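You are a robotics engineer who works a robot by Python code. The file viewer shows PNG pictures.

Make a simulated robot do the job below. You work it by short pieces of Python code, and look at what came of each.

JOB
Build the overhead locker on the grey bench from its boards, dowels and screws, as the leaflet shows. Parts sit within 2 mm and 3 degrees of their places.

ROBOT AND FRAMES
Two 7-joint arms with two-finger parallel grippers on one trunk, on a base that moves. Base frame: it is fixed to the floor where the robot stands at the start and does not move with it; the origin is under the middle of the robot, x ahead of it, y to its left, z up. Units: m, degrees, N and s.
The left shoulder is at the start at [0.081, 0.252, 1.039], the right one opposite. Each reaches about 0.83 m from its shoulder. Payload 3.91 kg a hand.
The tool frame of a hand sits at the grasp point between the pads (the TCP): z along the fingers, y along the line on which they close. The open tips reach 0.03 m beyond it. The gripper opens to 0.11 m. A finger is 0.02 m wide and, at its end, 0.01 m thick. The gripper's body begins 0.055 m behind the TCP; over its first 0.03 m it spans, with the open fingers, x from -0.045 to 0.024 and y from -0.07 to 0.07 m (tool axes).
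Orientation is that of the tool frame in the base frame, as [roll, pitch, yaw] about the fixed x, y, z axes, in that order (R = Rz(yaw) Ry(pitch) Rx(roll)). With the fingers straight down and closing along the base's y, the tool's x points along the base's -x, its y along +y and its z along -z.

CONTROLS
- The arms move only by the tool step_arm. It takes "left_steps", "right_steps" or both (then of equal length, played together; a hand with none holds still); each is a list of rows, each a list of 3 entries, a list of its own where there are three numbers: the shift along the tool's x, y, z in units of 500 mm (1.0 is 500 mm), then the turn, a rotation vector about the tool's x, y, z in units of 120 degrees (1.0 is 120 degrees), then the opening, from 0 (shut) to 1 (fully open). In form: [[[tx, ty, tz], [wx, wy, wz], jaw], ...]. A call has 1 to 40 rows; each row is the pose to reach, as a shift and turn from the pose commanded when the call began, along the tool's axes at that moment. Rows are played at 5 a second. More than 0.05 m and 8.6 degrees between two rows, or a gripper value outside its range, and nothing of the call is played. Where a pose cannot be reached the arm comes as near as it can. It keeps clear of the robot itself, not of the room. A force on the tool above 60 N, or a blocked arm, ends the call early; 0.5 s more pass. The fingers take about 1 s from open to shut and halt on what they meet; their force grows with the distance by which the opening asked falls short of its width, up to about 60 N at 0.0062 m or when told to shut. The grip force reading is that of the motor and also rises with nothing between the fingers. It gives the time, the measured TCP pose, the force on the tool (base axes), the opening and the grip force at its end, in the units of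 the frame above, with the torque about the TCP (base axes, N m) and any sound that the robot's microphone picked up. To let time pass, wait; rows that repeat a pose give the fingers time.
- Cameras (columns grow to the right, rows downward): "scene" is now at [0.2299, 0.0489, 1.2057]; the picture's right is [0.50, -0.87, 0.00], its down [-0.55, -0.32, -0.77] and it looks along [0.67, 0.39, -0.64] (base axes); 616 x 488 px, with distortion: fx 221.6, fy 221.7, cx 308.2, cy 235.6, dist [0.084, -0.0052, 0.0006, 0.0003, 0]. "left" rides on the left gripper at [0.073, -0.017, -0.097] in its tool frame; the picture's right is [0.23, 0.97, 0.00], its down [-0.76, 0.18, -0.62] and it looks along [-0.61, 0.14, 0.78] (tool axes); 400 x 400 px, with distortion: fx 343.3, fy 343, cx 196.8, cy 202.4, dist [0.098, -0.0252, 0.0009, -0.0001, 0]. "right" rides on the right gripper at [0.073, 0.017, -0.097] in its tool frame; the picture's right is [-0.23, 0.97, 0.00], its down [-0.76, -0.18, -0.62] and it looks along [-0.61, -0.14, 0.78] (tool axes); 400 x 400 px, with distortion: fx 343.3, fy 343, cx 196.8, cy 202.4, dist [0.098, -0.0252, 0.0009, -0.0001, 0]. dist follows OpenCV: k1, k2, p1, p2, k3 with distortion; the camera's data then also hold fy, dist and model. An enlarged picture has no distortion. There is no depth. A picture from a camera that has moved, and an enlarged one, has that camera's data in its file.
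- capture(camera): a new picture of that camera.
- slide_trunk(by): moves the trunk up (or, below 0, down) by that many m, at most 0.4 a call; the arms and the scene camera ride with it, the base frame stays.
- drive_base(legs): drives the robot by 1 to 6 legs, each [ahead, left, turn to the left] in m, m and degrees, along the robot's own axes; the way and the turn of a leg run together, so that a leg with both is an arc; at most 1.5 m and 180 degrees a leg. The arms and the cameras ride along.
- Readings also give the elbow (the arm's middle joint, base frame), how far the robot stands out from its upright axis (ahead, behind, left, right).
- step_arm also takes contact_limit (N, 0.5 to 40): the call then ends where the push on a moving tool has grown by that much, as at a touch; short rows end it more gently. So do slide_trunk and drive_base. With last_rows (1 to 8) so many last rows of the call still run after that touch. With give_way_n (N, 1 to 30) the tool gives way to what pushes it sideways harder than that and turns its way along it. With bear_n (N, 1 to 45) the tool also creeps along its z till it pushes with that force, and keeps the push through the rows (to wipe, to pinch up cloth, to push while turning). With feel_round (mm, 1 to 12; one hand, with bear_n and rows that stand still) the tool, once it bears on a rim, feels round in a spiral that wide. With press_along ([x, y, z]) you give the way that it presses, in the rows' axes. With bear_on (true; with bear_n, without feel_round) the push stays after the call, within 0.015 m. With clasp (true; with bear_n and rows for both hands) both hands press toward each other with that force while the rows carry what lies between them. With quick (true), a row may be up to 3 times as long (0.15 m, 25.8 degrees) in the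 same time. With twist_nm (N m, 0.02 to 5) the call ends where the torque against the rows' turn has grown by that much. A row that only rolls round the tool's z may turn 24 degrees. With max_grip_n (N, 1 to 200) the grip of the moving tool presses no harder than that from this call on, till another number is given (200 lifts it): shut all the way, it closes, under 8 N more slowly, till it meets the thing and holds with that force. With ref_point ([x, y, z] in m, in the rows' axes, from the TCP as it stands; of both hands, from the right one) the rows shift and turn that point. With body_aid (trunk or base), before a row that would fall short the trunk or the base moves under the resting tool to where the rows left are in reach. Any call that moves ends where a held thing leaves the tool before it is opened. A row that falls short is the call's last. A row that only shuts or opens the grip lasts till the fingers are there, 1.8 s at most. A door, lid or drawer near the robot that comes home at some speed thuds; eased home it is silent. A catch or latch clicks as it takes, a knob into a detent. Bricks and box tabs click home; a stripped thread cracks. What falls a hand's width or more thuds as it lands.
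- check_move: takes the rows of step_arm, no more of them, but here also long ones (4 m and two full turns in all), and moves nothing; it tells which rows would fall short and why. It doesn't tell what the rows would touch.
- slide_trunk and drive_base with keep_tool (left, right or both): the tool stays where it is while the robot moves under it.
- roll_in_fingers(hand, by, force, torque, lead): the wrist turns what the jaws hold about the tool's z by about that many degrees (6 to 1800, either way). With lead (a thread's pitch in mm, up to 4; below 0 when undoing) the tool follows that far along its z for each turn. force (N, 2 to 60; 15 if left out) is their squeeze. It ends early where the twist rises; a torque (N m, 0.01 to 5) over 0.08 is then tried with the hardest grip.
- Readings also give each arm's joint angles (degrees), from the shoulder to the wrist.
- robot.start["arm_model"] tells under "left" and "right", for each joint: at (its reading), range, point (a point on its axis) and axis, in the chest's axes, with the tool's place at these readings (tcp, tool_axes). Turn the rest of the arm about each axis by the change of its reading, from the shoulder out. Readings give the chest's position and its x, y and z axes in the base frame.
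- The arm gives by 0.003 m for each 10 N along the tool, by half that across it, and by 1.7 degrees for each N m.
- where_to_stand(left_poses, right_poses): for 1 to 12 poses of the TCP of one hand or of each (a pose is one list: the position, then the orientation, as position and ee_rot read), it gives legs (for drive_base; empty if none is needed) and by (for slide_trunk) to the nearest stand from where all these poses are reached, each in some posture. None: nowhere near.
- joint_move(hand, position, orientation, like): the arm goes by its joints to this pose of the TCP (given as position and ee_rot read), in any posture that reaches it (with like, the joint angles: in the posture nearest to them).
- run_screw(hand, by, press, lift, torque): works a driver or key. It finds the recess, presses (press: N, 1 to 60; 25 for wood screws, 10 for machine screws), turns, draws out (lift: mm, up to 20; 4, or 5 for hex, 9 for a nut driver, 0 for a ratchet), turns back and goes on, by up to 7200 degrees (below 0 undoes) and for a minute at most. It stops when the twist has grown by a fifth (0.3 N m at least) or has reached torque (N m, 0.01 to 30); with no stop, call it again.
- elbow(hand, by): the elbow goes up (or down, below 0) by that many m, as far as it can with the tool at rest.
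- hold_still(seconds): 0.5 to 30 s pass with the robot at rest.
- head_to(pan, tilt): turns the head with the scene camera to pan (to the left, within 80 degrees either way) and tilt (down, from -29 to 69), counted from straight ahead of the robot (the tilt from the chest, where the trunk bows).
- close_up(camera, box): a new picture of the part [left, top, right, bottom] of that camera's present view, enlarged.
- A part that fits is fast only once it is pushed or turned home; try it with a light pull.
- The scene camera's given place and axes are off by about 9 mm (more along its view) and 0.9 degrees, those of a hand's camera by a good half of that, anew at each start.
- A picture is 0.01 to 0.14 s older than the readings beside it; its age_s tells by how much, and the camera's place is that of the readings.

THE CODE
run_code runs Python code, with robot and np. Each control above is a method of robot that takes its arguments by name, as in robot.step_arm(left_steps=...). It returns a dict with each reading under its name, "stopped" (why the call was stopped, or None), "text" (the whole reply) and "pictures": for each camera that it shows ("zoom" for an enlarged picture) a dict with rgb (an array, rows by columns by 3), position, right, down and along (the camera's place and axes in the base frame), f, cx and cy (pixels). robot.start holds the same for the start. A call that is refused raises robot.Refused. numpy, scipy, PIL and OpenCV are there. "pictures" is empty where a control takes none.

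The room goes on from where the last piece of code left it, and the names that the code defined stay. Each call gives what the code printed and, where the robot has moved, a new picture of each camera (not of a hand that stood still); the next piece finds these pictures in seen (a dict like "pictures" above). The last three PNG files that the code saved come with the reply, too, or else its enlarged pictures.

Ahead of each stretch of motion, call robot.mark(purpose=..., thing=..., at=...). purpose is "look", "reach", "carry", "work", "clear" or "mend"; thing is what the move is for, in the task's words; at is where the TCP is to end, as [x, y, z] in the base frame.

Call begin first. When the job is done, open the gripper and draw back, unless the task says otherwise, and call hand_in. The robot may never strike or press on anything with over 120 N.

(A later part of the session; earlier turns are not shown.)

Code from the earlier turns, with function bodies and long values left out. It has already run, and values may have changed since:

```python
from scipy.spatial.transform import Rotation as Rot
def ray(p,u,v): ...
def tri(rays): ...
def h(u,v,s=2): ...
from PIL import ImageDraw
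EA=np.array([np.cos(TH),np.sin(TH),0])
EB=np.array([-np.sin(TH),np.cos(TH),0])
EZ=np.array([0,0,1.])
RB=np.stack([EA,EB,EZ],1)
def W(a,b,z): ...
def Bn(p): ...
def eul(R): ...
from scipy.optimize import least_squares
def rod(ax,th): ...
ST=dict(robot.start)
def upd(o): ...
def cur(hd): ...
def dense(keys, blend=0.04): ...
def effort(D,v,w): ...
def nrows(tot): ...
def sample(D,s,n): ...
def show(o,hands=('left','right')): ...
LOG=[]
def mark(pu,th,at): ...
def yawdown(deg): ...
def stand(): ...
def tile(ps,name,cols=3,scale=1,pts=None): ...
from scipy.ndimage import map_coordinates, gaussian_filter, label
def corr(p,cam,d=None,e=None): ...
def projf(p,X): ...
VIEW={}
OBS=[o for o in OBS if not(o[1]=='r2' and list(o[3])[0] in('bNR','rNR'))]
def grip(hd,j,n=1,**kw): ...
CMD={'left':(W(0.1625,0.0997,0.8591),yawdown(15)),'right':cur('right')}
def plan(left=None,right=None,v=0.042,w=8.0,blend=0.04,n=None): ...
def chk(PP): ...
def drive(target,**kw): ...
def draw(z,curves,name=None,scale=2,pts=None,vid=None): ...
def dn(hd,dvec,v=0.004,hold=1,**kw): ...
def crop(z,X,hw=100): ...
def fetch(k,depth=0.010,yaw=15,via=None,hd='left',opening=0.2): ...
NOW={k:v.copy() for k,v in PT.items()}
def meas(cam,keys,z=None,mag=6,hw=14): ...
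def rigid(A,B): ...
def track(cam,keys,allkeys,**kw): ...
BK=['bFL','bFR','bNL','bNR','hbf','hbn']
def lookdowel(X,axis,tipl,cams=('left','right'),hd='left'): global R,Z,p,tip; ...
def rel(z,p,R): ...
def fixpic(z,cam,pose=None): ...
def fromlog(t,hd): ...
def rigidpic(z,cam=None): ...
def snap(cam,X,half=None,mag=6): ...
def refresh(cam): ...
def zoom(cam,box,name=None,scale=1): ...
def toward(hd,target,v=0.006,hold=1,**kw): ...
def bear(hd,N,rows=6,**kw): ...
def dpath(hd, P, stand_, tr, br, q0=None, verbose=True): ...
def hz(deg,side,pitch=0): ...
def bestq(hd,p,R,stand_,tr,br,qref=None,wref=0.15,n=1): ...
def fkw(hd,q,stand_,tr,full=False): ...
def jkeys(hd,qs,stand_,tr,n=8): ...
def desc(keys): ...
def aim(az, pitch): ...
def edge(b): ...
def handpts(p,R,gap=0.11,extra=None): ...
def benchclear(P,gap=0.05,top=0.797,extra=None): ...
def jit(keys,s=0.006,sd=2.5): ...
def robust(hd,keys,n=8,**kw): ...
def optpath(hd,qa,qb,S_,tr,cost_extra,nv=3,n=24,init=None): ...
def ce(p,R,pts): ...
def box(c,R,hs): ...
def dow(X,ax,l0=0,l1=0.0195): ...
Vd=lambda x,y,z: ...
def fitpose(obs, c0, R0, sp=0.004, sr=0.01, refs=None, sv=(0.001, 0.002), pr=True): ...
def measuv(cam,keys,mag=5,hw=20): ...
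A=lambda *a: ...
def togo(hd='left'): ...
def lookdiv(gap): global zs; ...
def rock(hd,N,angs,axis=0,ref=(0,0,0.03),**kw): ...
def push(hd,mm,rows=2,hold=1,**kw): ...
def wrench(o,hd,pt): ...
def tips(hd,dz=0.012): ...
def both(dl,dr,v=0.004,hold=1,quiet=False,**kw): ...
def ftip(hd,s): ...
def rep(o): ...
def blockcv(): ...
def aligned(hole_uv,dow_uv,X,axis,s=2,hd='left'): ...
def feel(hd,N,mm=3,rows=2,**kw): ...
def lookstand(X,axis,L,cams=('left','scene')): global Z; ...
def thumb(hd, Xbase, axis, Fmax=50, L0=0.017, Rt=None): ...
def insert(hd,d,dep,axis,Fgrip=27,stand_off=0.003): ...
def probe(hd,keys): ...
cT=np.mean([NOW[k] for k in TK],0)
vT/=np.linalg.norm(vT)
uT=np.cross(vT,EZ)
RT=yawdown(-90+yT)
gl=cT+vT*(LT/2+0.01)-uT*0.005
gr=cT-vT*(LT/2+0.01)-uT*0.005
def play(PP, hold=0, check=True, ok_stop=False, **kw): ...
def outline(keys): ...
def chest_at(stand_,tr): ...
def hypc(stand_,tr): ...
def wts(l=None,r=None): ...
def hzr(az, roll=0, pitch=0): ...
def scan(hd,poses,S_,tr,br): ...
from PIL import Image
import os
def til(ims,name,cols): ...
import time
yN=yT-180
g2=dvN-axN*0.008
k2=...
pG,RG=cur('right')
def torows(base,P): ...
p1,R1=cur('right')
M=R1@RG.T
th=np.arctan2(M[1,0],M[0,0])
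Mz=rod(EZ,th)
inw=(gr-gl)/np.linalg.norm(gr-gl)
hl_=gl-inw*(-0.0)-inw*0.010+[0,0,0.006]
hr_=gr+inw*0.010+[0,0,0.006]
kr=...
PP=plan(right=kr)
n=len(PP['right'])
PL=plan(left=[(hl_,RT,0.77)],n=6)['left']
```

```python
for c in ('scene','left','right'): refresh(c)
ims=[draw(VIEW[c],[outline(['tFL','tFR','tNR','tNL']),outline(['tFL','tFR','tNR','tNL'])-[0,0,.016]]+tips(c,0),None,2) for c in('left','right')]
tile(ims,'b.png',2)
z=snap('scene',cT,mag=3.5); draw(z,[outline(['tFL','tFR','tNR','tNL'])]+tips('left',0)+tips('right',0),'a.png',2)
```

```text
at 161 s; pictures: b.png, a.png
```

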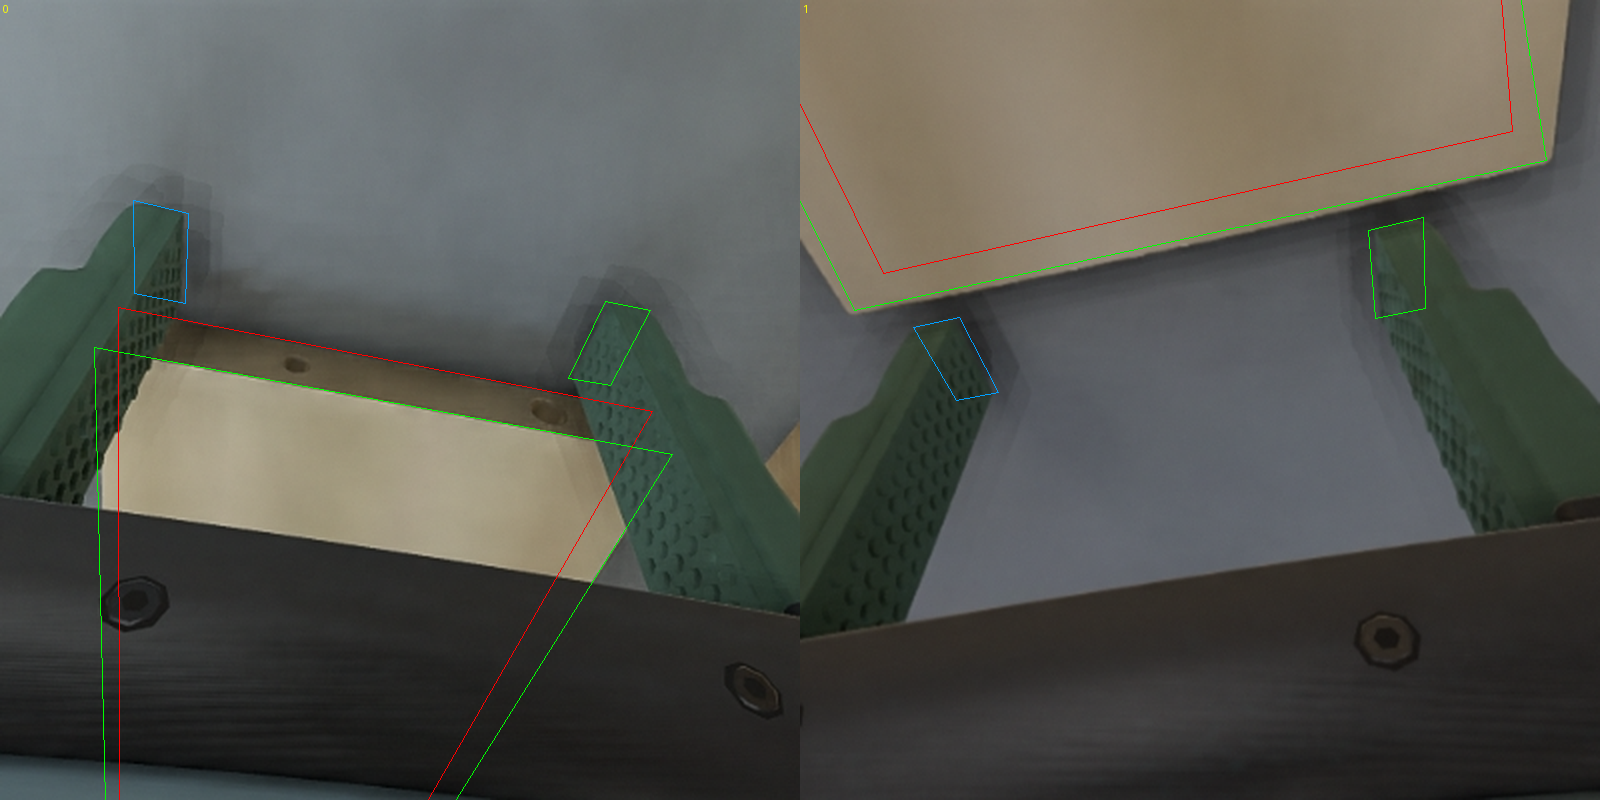

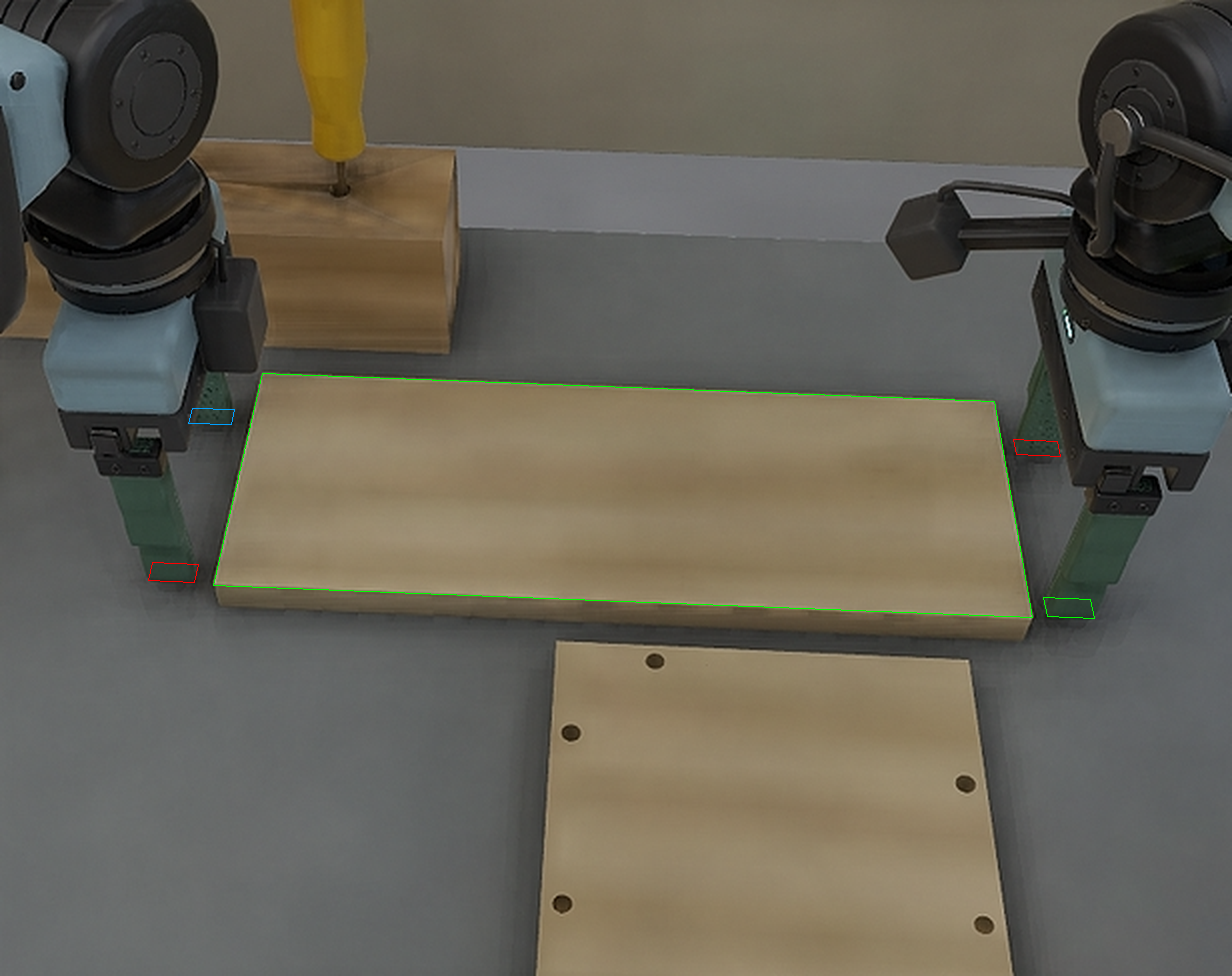

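```python
tl=gl-inw*0.0015-[0,0,0.0005]; tr_=gr+inw*0.0015-[0,0,0.0005]
mark('reach','top board',tr_)
o=both(tl-cur('left')[0],tr_-cur('right')[0],v=0.006); show(o)
assert not o['stopped']
def refp():
    pl,_=cur('left'); pr,Rr=cur('right'); return [float(x) for x in Rr.T@((pl-pr)/2)]
still=[[[0,0,0],[0,0,0],0.77]]*3
o=upd(robot.step_arm(left_steps=still,right_steps=still,bear_n=28,clasp=True,ref_point=refp())); show(o)
```

```text
t 161.6 stopped: None
left B [ 0.5307 -0.2795  0.8129] rpyB [180.    0.1  91.1] F [ 0.3 -0.4  0.3] T [-0.01  0.02 -0.01] gap 0.0847 gf 0.1 q [102.3, 16.1, -88.4, 46.5, 81.9, -79.0, -58.0] elb [ 0.256 -0.147  1.064]
right B [ 0.5379 -0.6505  0.8111] rpyB [-179.9   -0.3   91. ] F [-0.3  0.2  0.2] T [ 0.    0.   -0.03] gap 0.0843 gf 0.1 q [101.9, 14.6, -87.2, 43.2, -98.7, 79.2, -61.8] elb [ 0.261 -0.772  1.063]
left joints allow a turn about the tool's z of: [110.0, -230.0]|right joints allow a turn about the tool's z of: [230.0, -110.0]|stops so far: 1, the hardest at 118 N
t 162.5 stopped: None
left B [ 0.5316 -0.2814  0.8121] rpyB [180.   -1.3  91.1] F [-2.3 23.7  2.7] T [ 0.36  0.06 -0.45] gap 0.0847 gf 0.1 q [102.4, 15.0, -88.6, 45.6, 80.8, -79.8, -57.6] elb [ 0.263 -0.157  1.063]
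right B [ 0.5384 -0.65    0.8096] rpyB [-180.     1.3   91. ] F [  1.3 -24.9   1.5] T [-0.42  0.    0.41] gap 0.0847 gf 0.6 q [102.2, 13.4, -87.8, 41.9, -99.6, 79.7, -61.6] elb [ 0.264 -0.767  1.062]
left joints allow a turn about the tool's z of: [110.0, -230.0]|right joints allow a turn about the tool's z of: [230.0, -110.0]|stops so far: 1, the hardest at 118 N
at 163 s; pictures: scene, right, left
```

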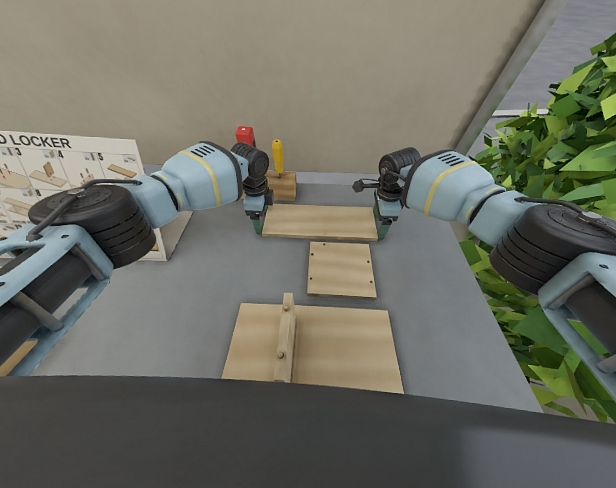

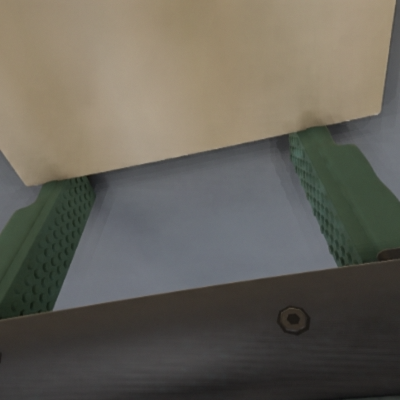

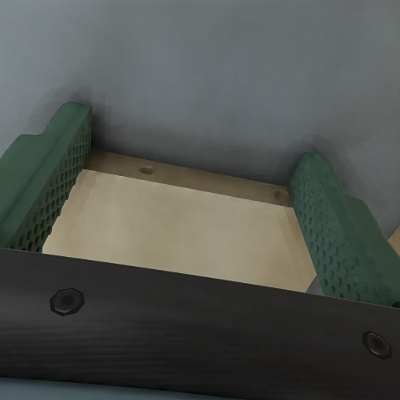

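```python
def clrows(keys,v=0.035,w=4,hold=1,blend=0.04):
    # keys: (shift, rotvec deg) in base axes, from now
    ks=[(np.zeros(3),np.eye(3),0.77)]+[(np.array(k[0],float),Rot.from_rotvec(np.radians(k[1])).as_matrix(),0.77) for k in keys]
    D=dense(ks,blend); s=effort(D,v,w); P=sample(D,s,nrows(s[-1])); P=P+[P[-1]]*hold
    Rc=CMD['right'][1]
    return [[[float(x) for x in Rc.T@p/0.5],[float(x) for x in Rc.T@np.degrees(Rot.from_matrix(R).as_rotvec())/120],0.77] for p,R,_ in P],P[-1]
def cl(keys,N=28,**kw):
    kk={k:kw.pop(k) for k in list(kw) if k in('v','w','hold','blend')}
    rows,last=clrows(keys,**kk)
    o=upd(robot.step_arm(left_steps=rows,right_steps=rows,bear_n=N,clasp=True,ref_point=refp(),**kw)); LOG.append({k:v for k,v in o.items() if k!='pictures'})
    for hd in CMD: CMD[hd]=(cur(hd)[0],last[1]@CMD[hd][1])
    show(o); return o
Z3=np.zeros(3)
pl0,pr0=cur('left')[0],cur('right')[0]
keys=[([0,0,0.03],Z3),(np.array([0,0,0.15])-EA*0.05,Z3),(np.array([0,0,0.178])-EA*0.215,Z3)]
rows,_=clrows(keys); print(len(rows),robot.check_move(left_steps=rows,right_steps=rows)['text'])
mark('carry','top board',pr0+keys[-1][0])
o=cl(keys)
```

```text
13 every row is in reach
t 165.6 stopped: None
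left B [ 0.3167 -0.2824  0.9876] rpyB [180.   -1.6  91. ] F [-0.9 29.2 -2.6] T [ 0.52  0.03 -0.32] gap 0.0847 gf 0.1 q [110.6, 43.2, -76.8, 117.0, 90.2, -101.7, -15.9] elb [ 0.2   -0.007  1.123]
right B [ 0.323  -0.6485  0.9864] rpyB [-179.8    1.6   91. ] F [ -0.  -29.8  -2.7] T [-0.54 -0.02  0.3 ] gap 0.0844 gf 0.0 q [113.0, 43.3, -79.9, 115.7, -89.1, 99.5, -18.6] elb [ 0.204 -0.923  1.132]
left joints allow a turn about the tool's z of: [150.0, -180.0]|right joints allow a turn about the tool's z of: [190.0, -150.0]|stops so far: 1, the hardest at 118 N
at 166 s; pictures: scene, right, left
```

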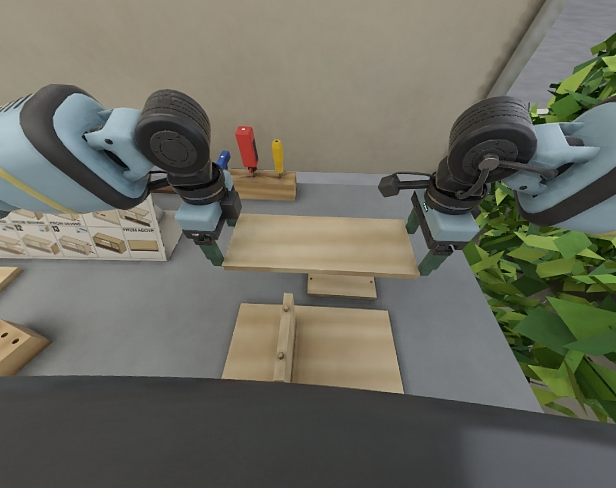

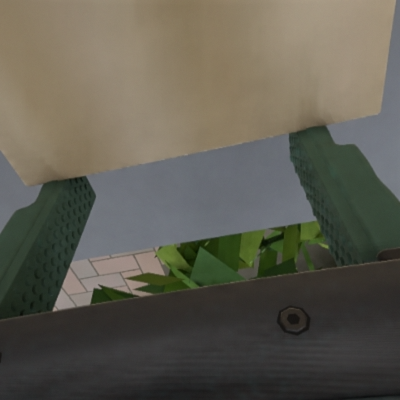

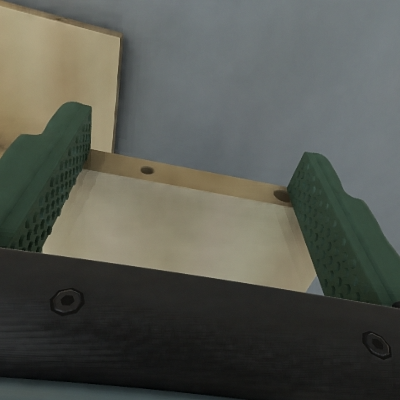

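```python
import json, cv2
fs=[x for x in sorted(os.listdir('pics'),key=lambda s:int(s.split('_')[0])) if x.endswith('.json') and ('scene' in x or 'right' in x)]
def loadpic(fn):
    d=json.load(open('pics/'+fn)); d={k:(np.array(v) if isinstance(v,list) else v) for k,v in d.items()}; d['rgb']=np.array(Image.open('pics/'+fn[:-4]+'png').convert('RGB')); return d
S=[]; 
for fn in fs:
    if 'scene' not in fn: continue
    d=loadpic(fn)
    if 'position' not in d: continue
    if all(np.linalg.norm(d['position']-s['position'])>0.02 for s in S): S.append(d)
print([Bn(s['position']).round(2).tolist() for s in S])
sift=cv2.SIFT_create(4000,contrastThreshold=0.01)
def feat(d):
    im=d['rgb'].astype(int); m=((im[...,1]>im[...,2]+35)&(im[...,1]>im[...,0]+8)).astype(np.uint8); m=cv2.dilate(m,np.ones((5,5),np.uint8))
    g=cv2.resize(cv2.cvtColor(d['rgb'],cv2.COLOR_RGB2GRAY),None,fx=2,fy=2,interpolation=cv2.INTER_CUBIC)
    k,de=sift.detectAndCompute(g,cv2.resize(m,None,fx=2,fy=2,interpolation=cv2.INTER_NEAREST)); return [h(*x.pt,2) for x in k],de
Fs=[feat(s) for s in S]; pts=[]
for i in range(len(S)):
    for j in range(i):
        bl=np.linalg.norm(S[i]['position']-S[j]['position'])
        if not 0.06<bl<0.5 or Fs[i][1] is None or Fs[j][1] is None or len(Fs[j][1])<3: continue
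        for m,n in cv2.BFMatcher().knnMatch(Fs[i][1],Fs[j][1],k=2):
            if m.distance<0.7*n.distance:
                r1=ray(corr(S[i],'scene'),*Fs[i][0][m.queryIdx]); r2=ray(corr(S[j],'scene'),*Fs[j][0][m.trainIdx])
                X,e=tri([r1,r2])
                if max(e)<0.004 and (X-r1[0])@r1[1]>0.2 and np.degrees(np.arccos(r1[1]@r2[1]))>3: pts.append(Bn(X))
pts=np.array(pts); pts=pts[pts[:,1]<-0.8]; print(len(pts))
for a0 in np.arange(-0.2,1.0,0.2):
    for z0 in(0.4,0.7,0.9,1.0,1.1,1.2):
        m=(pts[:,0]>a0)&(pts[:,0]<a0+.2)&(pts[:,2]>z0)&(pts[:,2]<z0+(0.3 if z0==0.4 else 0.2 if z0==0.7 else 0.1 if z0<1.15 else 1))
        if m.sum(): print(round(a0,1),z0,m.sum(),np.sort(pts[m,1])[::-1][:5].round(2))
```

```text
[[-0.18, -0.1, 1.21], [-0.1, -0.24, 1.31], [-0.08, -0.39, 1.29], [0.08, -0.46, 1.29]]
8
0.0 0.7 1 [-0.93]
0.2 0.4 3 [-1.   -1.05 -1.18]
at 166 s; pictures: none, as the robot has not moved
```

```python
def drivec(target,**kw):
    Rs={hd:CMD[hd][1] for hd in CMD}; h0=stand()[2]
    o=drive(target,**kw); Rz_=rod(EZ,np.radians(stand()[2]-h0))
    for hd in CMD: CMD[hd]=(CMD[hd][0],Rz_@Rs[hd])
    return o
mark('carry','top board',cur('right')[0]-EA*0.168+EB*0.026)
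o=drivec((-0.295,-0.44,0.3)); show(o); print(stand())
```

```text
leg [-0.168  0.027  0.   ] None
stand [-0.2943 -0.4392 -0.1   ] trunk [-0.405, 0.109] chestB [-0.2511 -0.4394  1.1523] pitch 26.3 out [0.504, 0.288, 0.528, 0.527] head [3.1, 52.1]
t 167.7 stopped: None
left B [ 0.1446 -0.2577  0.9883] rpyB [-179.8   -1.5   91. ] F [-1.2 27.1 -2.1] T [ 0.5   0.07 -0.43] gap 0.0847 gf 0.0 q [110.6, 43.2, -76.8, 116.9, 90.2, -101.6, -16.0] elb [0.028 0.019 1.121]
right B [ 0.1519 -0.6227  0.9874] rpyB [-179.8    1.4   91. ] F [  0.9 -28.   -2.1] T [-0.48 -0.01  0.21] gap 0.0844 gf 0.2 q [113.0, 43.4, -79.9, 115.7, -89.0, 99.5, -18.7] elb [ 0.03  -0.899  1.133]
stops so far: 1, the hardest at 118 N
[-0.2943 -0.4392 -0.1   ]
at 168 s; pictures: scene, right, left
```

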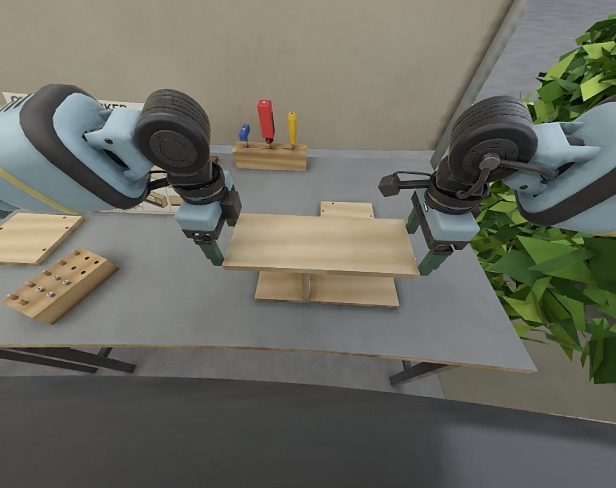

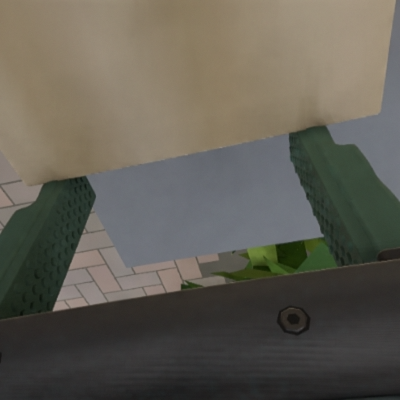

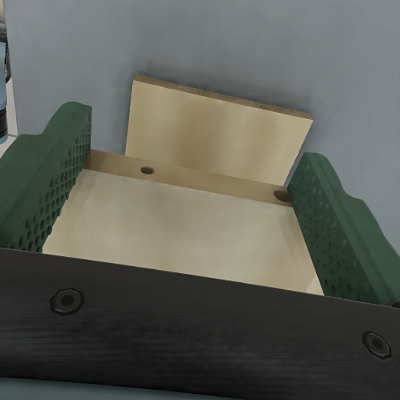

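```python
TILES={}
def newviews(cams=('scene','left','right')):
    for c in cams:
        refresh(c)
        for k in [k for k in TILES if k[0]==c]: del TILES[k]
MAG={'scene':5,'left':2.5,'right':2.5}
def tile_for(cam,X):
    p=VIEW[cam]; q=corr(p,cam); Hh,Ww=p['rgb'].shape[:2]
    if (X-q['position'])@q['along']<0.03: return None
    d=X-q['position']
    if np.hypot(d@q['right'],d@q['down'])/(d@q['along'])>1.7: return None
    u,v=projf(q,X)[0]
    if not(5<u<Ww-5 and 5<v<Hh-5): return None
    w,hh=Ww/MAG[cam],Hh/MAG[cam]; sx,sy=w*.7,hh*.7
    i,j=int(round((u-w/2)/sx)),int(round((v-hh/2)/sy)); x0=int(np.clip(i*sx,0,Ww-w)); y0=int(np.clip(j*sy,0,Hh-hh)); key=(cam,x0,y0)
    if key not in TILES:
        z=robot.close_up(camera=cam,box=[x0,y0,int(x0+w),int(y0+hh)])['pictures']['zoom']; z['cam']=cam
        if cam!='scene':
            # keep the tile's turn relative to the whole view, and tie the view to the tool
            z['fixed']=True; z['pose']=cur(cam)
            z=rigidpic(z,cam)
        else:
            z.update({k:p[k] for k in('position','right','down','along')})
        z['G']=gaussian_filter(z['rgb'].astype(float),(0.8,0.8,0)); TILES[key]=z
    return TILES[key]
z=robot.close_up(camera='scene',box=[0,0,120,96])['pictures']['zoom']; print({k:v for k,v in z.items() if k!='rgb'}); print({k:v for k,v in VIEW['scene'].items() if k!='rgb'})
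newviews()
hsT=np.array([.065,.1743,.008]); hsB=np.array([.080,.1743,.008]); hsD=np.array([.065,.008,.069])
cB=np.mean([NOW[k] for k in('bFL','bFR','bNL','bNR')],0)-[0,0,.008]; e_=NOW['bNL']+NOW['bNR']-NOW['bFL']-NOW['bFR']; RBo=RB@rod(EZ,np.arctan2(e_@EB,e_@EA))
pl,pr=cur('left')[0],cur('right')[0]; cTn=(pl+pr)/2+(cT-[0,0,cT[2]-0.787]-(pl0+pr0)/2); e_=pl-pr; RTn=RB@rod(EZ,np.arctan2(-e_@EA,e_@EB))
print(Bn(cB),Bn(cTn),eul(RB.T@RBo),eul(RB.T@RTn))
dD=np.array([-0.015,0.0487,0.077])
cv=[box(cB,RBo,hsB),box(cTn,RTn,hsT),box(cB+RBo@dD,RBo,hsD)]
draw(snap('scene',(cB+cTn)/2,mag=2.8),cv,'a.png',2.5)
tile([draw(VIEW[c],cv,None,2) for c in('left','right')],'b.png',2)
```

```text
{'position': array([ 0.493 , -0.1757,  1.2965]), 'right': array([ 0.6417, -0.7669, -0.0001]), 'down': array([-0.6055, -0.5065, -0.6139]), 'along': array([ 0.4707,  0.394 , -0.7894]), 'f': 1219.6, 'cx': 1522.0, 'cy': 1166.3, 'age_s': 0.036}
{'position': array([ 0.6468, -0.0934,  1.2966]), 'right': array([ 0.6418, -0.7669,  0.    ]), 'down': array([-0.6051, -0.5063, -0.6144]), 'along': array([ 0.4712,  0.3943, -0.789 ]), 'f': 221.6, 'cx': 308.2, 'cy': 235.6, 'fy': 221.7, 'dist': array([ 0.084 , -0.0052,  0.0006,  0.0003,  0.    ]), 'model': 'radial', 'age_s': 0.035, 'cam': 'scene'}
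[ 0.1807 -0.4613  0.787 ] [ 0.153  -0.4396  0.964 ] [0.     0.     0.8433] [0.     0.     1.1461]
at 168 s; pictures: a.png, b.png
```

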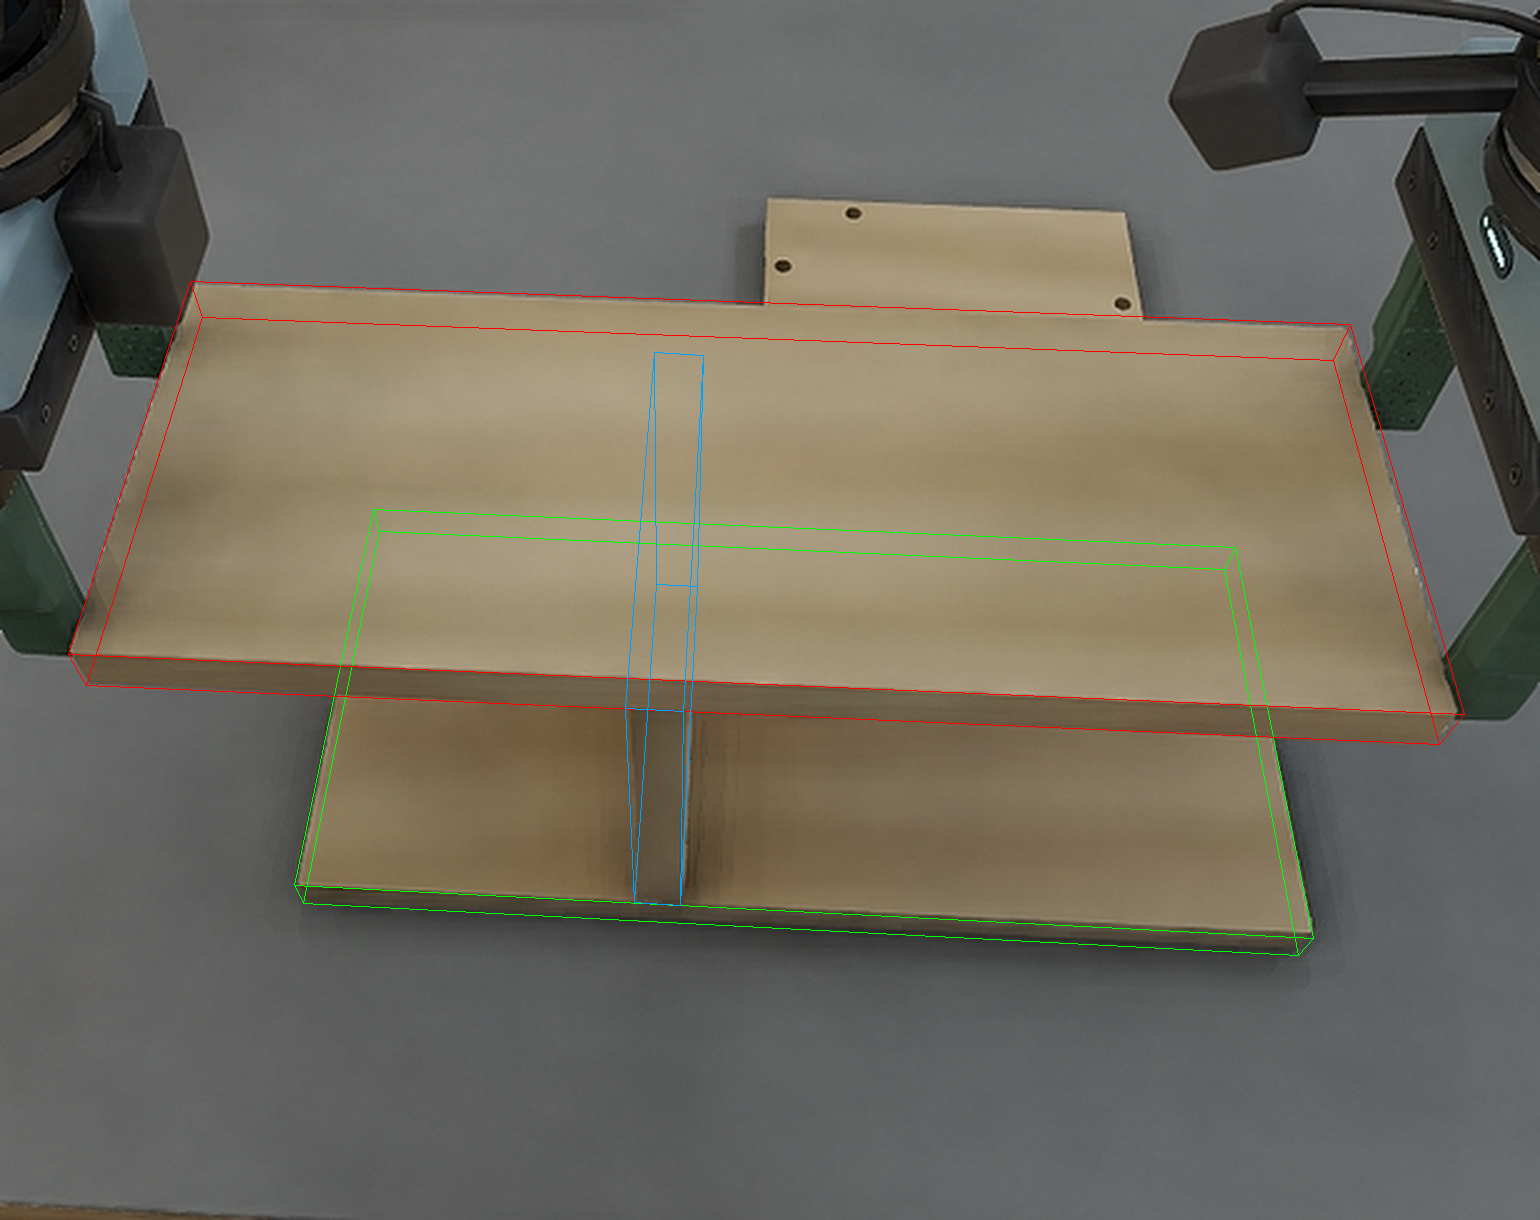

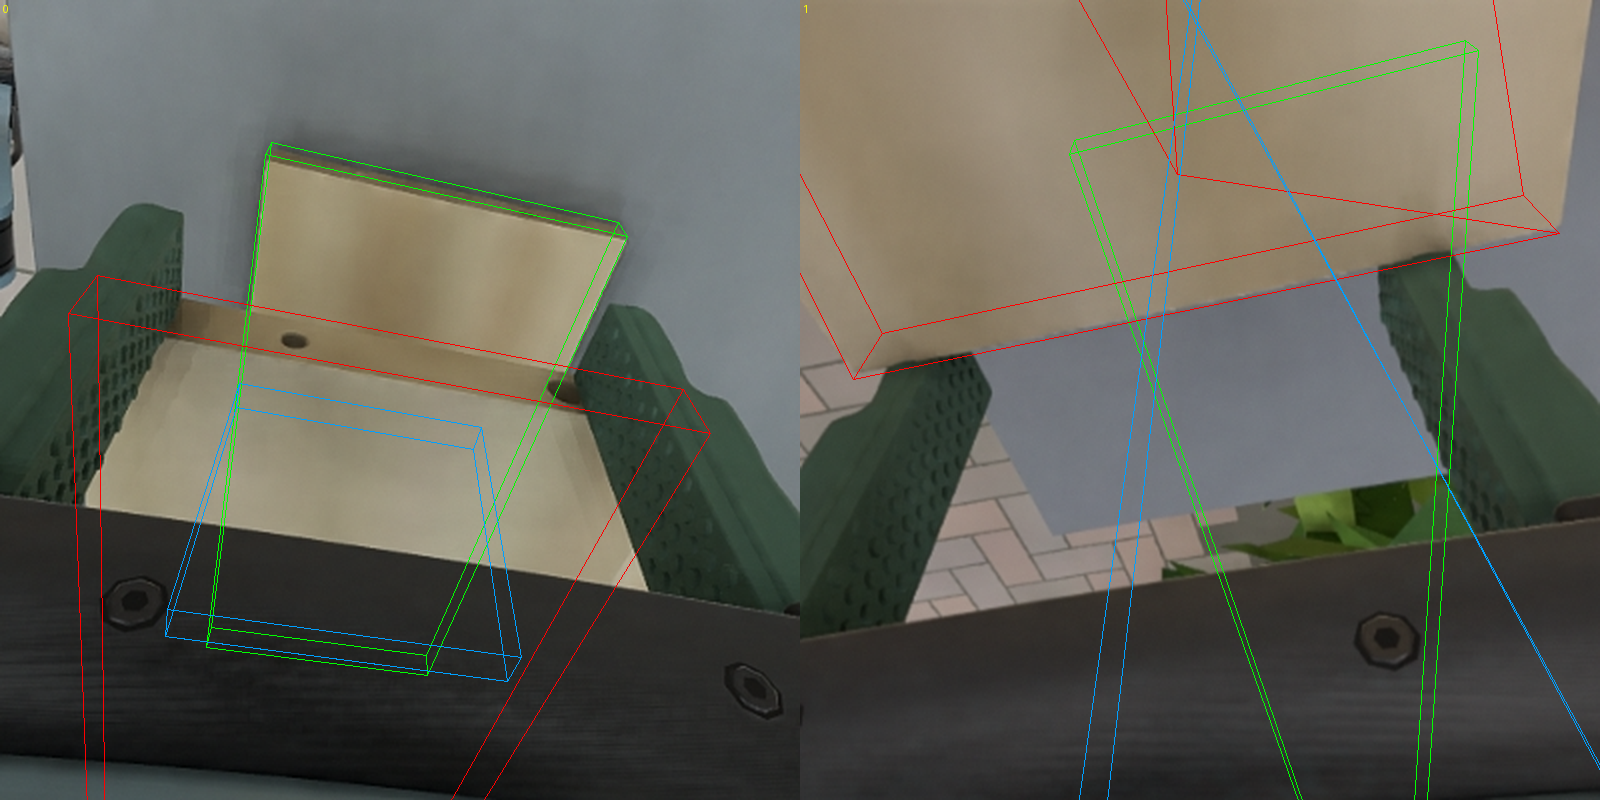

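```python
def handboxes(hd):
    p,R=cur(hd); g=ST[hd+'_finger_gap']/2; s=-1 if hd=='left' else 1
    L=[([0,sg*(g+.008),-0.013],[.013,.011,.046]) for sg in(-1,1)]+[([-0.01,0,-0.095],[.039,.075,.043]),([0,0,-0.19],[.055,.055,.06])]
    return [(p+R@np.array(c),R,np.array(hs)) for c,hs in L],(p+R@np.array([.07,s*.012,-.105]),R,np.array([.04,.03,.03]))
def blocked(X,O,bx,eps=0.0):
    c,R,hs=bx; a=(X-c)@R; b=(O-c)@R; d=b-a; d=np.where(np.abs(d)<1e-9,1e-9,d); hs=hs+eps
    t0=(-hs-a)/d; t1=(hs-a)/d; lo=np.minimum(t0,t1).max(-1); hi=np.maximum(t0,t1).min(-1)
    return (hi>lo)&(hi>0.004)&(lo<1)
def edgesamples(B,cams,step=0.008,extra_occ=()):
    # B: {name:(c,R,[(lc,hs),...])}
    allb=[(n,i,(c+R@lc,R,hs)) for n,(c,R,bs) in B.items() for i,(lc,hs) in enumerate(bs)]; out=[]
    for cam in cams:
        O=corr(VIEW[cam],cam)['position']; occ=list(extra_occ)
        for hd in('left','right'):
            a,b=handboxes(hd); occ+=a+([] if hd==cam else [b])
        for n,(c,R,bs) in B.items():
            for i,(lc,hs) in enumerate(bs):
                for ax_ in range(3):
                    j,k=[x for x in range(3) if x!=ax_]
                    for sj in(-1,1):
                        for sk in(-1,1):
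                            m=max(2,int(2*hs[ax_]/step)); ts=np.linspace(-hs[ax_]+.004,hs[ax_]-.004,m)
                            L=np.tile(lc,(m,1)).astype(float); L[:,ax_]+=ts; L[:,j]+=sj*hs[j]; L[:,k]+=sk*hs[k]; X=c+L@R.T; V=O-X; V/=np.linalg.norm(V,axis=1)[:,None]
                            f1=V@R[:,j]*sj; f2=V@R[:,k]*sk; ok=(np.maximum(f1,f2)>0.15)
                            for n2,i2,bx in allb:
                                if (n2,i2)!=(n,i): ok&=~blocked(X,O,bx,0.002)
                            for bx in occ: ok&=~blocked(X,O,bx)
                            for l,x,a1,a2 in zip(L[ok],X[ok],f1[ok],f2[ok]): out.append(dict(cam=cam,b=n,L=l,ax=ax_,id=(i,ax_,sj,sk),sil=min(a1,a2)<0,graze=0<min(a1,a2)<0.2,out=np.eye(3)[j]*sj+np.eye(3)[k]*sk))
    return out
def findedges(B,Sm,win,VE_,thr=2.0):
    obs=[]
    for s in Sm:
        c,R,_=B[s['b']]; X=c+R@s['L']; z=tile_for(s['cam'],X)
        if z is None: continue
        q=corr(z,s['cam'],None,VE_.get(s['cam'])); u,u1,uo=projf(q,[X,X+R[:,s['ax']]*0.001,X+R@s['out']*0.001]); d=u1-u
        if np.linalg.norm(d)<0.3: continue
        d/=np.linalg.norm(d); nn=np.array([-d[1],d[0]]); nn*=np.sign(nn@(uo-u)) or 1
        sc=z['f']/((X-q['position'])@q['along']); hw=max(3.5,win*sc); ss=np.arange(-hw,hw+.01,.25); G=z['G']
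        if not(hw+4<u[0]<G.shape[1]-hw-5 and hw+4<u[1]<G.shape[0]-hw-5): continue
        Pn=(u[None,None]+np.arange(-3,3.1,1.5)[:,None,None]*d+ss[None,:,None]*nn).reshape(-1,2)[:,::-1].T
        pr=np.stack([map_coordinates(G[...,ch],Pn,order=1).reshape(-1,len(ss)).mean(0) for ch in range(3)],1)
        sig=pr[:,0]+(0.6*(pr[:,0]-pr[:,2]) if s['sil'] else 0)
        gq=np.abs(np.gradient(gaussian_filter(sig,2),ss)); i=(gq*np.exp(-0.5*(ss/hw)**2)).argmax()
        while 0<i<len(ss)-1 and max(gq[i-1],gq[i+1])>gq[i]: i+=1 if gq[i+1]>gq[i-1] else -1
        if i in(0,len(ss)-1) or gq[i]<thr: continue
        ins=pr[max(0,i-12)]
        if not(ins[0]>ins[2]+8 and ins[0]>=ins[1]-3): continue
        den=gq[i-1]-2*gq[i]+gq[i+1]; off=0.5*(gq[i-1]-gq[i+1])/den if den<0 else 0
        obs.append(dict(s,z=z,uv=u+(ss[i]+off*.25)*nn,n=nn,sc=sc))
    return obs
def efit(B,pri,cams=('scene','left','right'),wins=(0.004,0.002,0.0012),sv=(0.0012,0.003),skip=None,pr=True,step=0.008,occ=(),holes=()):
    # pri: {name:(sd pos 3 in bench axes, sd rot deg 3)} ; holes: (cam,pic,body,local point,uv)
    global OBS,VEF
    B=dict(B); B0=dict(B); names=list(pri); VEF={}; x=np.zeros(6*len(names)+6*len(cams)+1)
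    sd=np.concatenate([np.concatenate([np.broadcast_to(pri[n][0],3),np.radians(np.broadcast_to(pri[n][1],3))]) for n in names]+[[sv[0]]*3+[sv[1]]*3]*len(cams)+[[0.0005]])
    def un(x):
        Bx=dict(B0); y=x*sd
        for i,n in enumerate(names): c,R,bs=B0[n]; Bx[n]=(c+RB@y[6*i:6*i+3],Rot.from_rotvec(RB@y[6*i+3:6*i+6]).as_matrix()@R,bs)
        return Bx,{c:y[6*len(names)+6*i:6*len(names)+6*i+6] for i,c in enumerate(cams)},y[-1]
    for win in wins:
        Sm=[s for s in edgesamples(B,cams,step,occ) if not s['graze'] and not(skip and skip(s))]; OBS=findedges(B,Sm,win,VEF)
        grp={}
        for o_ in OBS: grp.setdefault((id(o_['z']),o_['b']),[]).append(o_)
        cnt={}
        for o_ in OBS: k=(o_['cam'],o_['b'],o_['id']); cnt[k]=cnt.get(k,0)+1
        G_=[(v[0]['z'],v[0]['cam'],v[0]['b'],np.array([o_['L'] for o_ in v]),np.array([o_['out'] for o_ in v]),np.array([o_['uv'] for o_ in v]),np.array([o_['n'] for o_ in v]),np.array([o_['sc'] for o_ in v]),np.array([min(1,np.sqrt(4/cnt[(o_['cam'],o_['b'],o_['id'])])) for o_ in v]),v) for v in grp.values()]
        def f(x,store=False):
            Bx,ve,gr_=un(x); r=[]
            for z,cam,b,L,ou,uv,nn,sc,w,v in G_:
                c,R,_=Bx[b]; e=((projf(corr(z,cam,None,ve[cam]),c+(L+ou*gr_)@R.T)-uv)*nn).sum(1)/sc
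                if store:
                    for o_,ee in zip(v,e): o_['res']=ee
                e=e/0.00025; r.append(w*np.sign(e)*np.sqrt(2*np.log1p(e*e/2)))
            for cam,z,b,L,uv in holes:
                c,R,_=Bx[b]; q=corr(z,cam,None,ve[cam]); X=c+R@L; r.append((projf(q,X)[0]-uv)/(z['f']/((X-q['position'])@q['along']))/0.00015)
            return np.concatenate(r+[x])
        sol=least_squares(f,x); x=sol.x; B,VEF,gr_=un(x); f(x,True)
    C=np.linalg.inv(sol.jac.T@sol.jac)*np.outer(sd,sd); efit.C=C; efit.names=names
    if pr:
        for i,n in enumerate(names): print(n,'moved',(x[6*i:6*i+3]*sd[6*i:6*i+3]*1e3).round(1),np.degrees(x[6*i+3:6*i+6]*sd[6*i+3:6*i+6]).round(2),'->',Bn(B[n][0]).round(4),eul(RB.T@B[n][1]).round(2),'sd',(np.sqrt(np.diag(C))[6*i:6*i+3]*1e3).round(2))
        print('n',{c:sum(o_['cam']==c for o_ in OBS) for c in cams},'med res mm',round(np.median([abs(o_['res']) for o_ in OBS])*1e3,3),'grow',round(gr_*1e3,2),{c:((v[:3]@RB*1e3).round(1).tolist(),np.degrees(v[3:]@RB).round(2).tolist()) for c,v in VEF.items()})
    return B
def eres():
    d={}
    for o_ in OBS: d.setdefault((o_['cam'],o_['b'],o_['id']),[]).append(o_['res'])
    for k,v in d.items(): print(k,len(v),round(np.median(v)*1e3,2),round(np.std(v)*1e3,2))
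def eshow(B,cam,X,name,mag=3,scale=2):
    z=snap(cam,X,mag=mag) if mag>1 else VIEW[cam]
    if cam!='scene': z=rigidpic(z,cam)
    else: z.update({k:VIEW[cam][k] for k in('position','right','down','along')})
    q=corr(z,cam,None,VEF.get(cam)); im=Image.fromarray(z['rgb']).resize((int(z['rgb'].shape[1]*scale),int(z['rgb'].shape[0]*scale)),Image.LANCZOS); D=ImageDraw.Draw(im)
    for o_ in OBS:
        if o_['cam']!=cam: continue
        c,R,_=B[o_['b']]; u,v=(projf(q,c+R@o_['L'])[0]+.5)*scale-.5; D.ellipse([u-1.5,v-1.5,u+1.5,v+1.5],fill=(0,255,0) if abs(o_['res'])<0.0005 else (255,0,0))
    if name: im.save(name)
    return {'rgb':np.array(im)}
B={'A':(cB,RBo,[(Z3,hsB),(dD,hsD)]),'T':(cTn,RTn,[(Z3,hsT)])}
t0=time.time()
B=efit(B,{'A':([.003,.003,.0005],[.05,.05,1]),'T':(.003,1)}); print(time.time()-t0); eres()
eshow(B,'scene',(cB+cTn)/2,'a.png',2.8,2.5); tile([eshow(B,c,None,None,1,2) for c in('left','right')],'b.png',2)
```

```text
A moved [ 1.3 -1.   0.3] [ 0.02 -0.    0.3 ] -> [ 0.182  -0.4622  0.7873] [ 0.02 -0.    1.15] sd [0.88 0.82 0.43]
T moved [ 0.3 -0.1 -0.6] [ 0.07  0.27 -0.05] -> [ 0.1534 -0.4397  0.9634] [0.08 0.27 1.09] sd [0.76 0.74 0.51]
n {'scene': 244, 'left': 73, 'right': 16} med res mm 0.077 grow -0.25 {'scene': ([0.0, 0.2, 0.4], [-0.09, 0.01, -0.04]), 'left': ([0.1, 0.8, -0.7], [-0.05, -0.0, 0.06]), 'right': ([-0.4, -0.8, -1.1], [-0.02, 0.02, 0.03])}
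26.329484939575195
('scene', 'A', (0, 0, -1, 1)) 9 -0.08 0.03
('scene', 'A', (0, 0, 1, 1)) 9 -0.18 0.03
('scene', 'A', (0, 1, -1, -1)) 43 0.05 0.12
('scene', 'A', (0, 1, -1, 1)) 40 -0.28 0.05
('scene', 'A', (0, 2, -1, -1)) 2 0.34 0.09
('scene', 'A', (0, 2, -1, 1)) 2 0.14 0.05
('scene', 'A', (1, 1, -1, -1)) 2 -0.49 0.9
('scene', 'A', (1, 2, -1, 1)) 15 0.37 0.32
('scene', 'T', (0, 0, -1, 1)) 9 0.04 0.1
('scene', 'T', (0, 0, 1, 1)) 1 0.05 0.0
('scene', 'T', (0, 1, -1, -1)) 42 -0.04 0.18
('scene', 'T', (0, 1, -1, 1)) 43 0.06 0.07
('scene', 'T', (0, 1, 1, 1)) 27 0.03 0.06
('left', 'A', (0, 0, 1, -1)) 20 -0.12 0.05
('left', 'A', (0, 0, 1, 1)) 20 -0.01 0.04
('left', 'A', (0, 1, -1, 1)) 8 -0.07 0.02
('left', 'A', (0, 1, 1, 1)) 3 -0.05 0.01
('left', 'A', (0, 2, -1, 1)) 2 0.37 0.15
('left', 'A', (0, 2, 1, 1)) 2 0.19 0.08
('left', 'T', (0, 0, 1, -1)) 8 0.03 0.07
('left', 'T', (0, 0, 1, 1)) 10 0.01 0.05
('right', 'T', (0, 0, -1, 1)) 10 0.01 0.02
('right', 'T', (0, 1, -1, 1)) 2 -0.03 0.02
('right', 'T', (0, 1, 1, 1)) 4 -0.01 0.03
at 168 s; pictures: a.png, b.png
```

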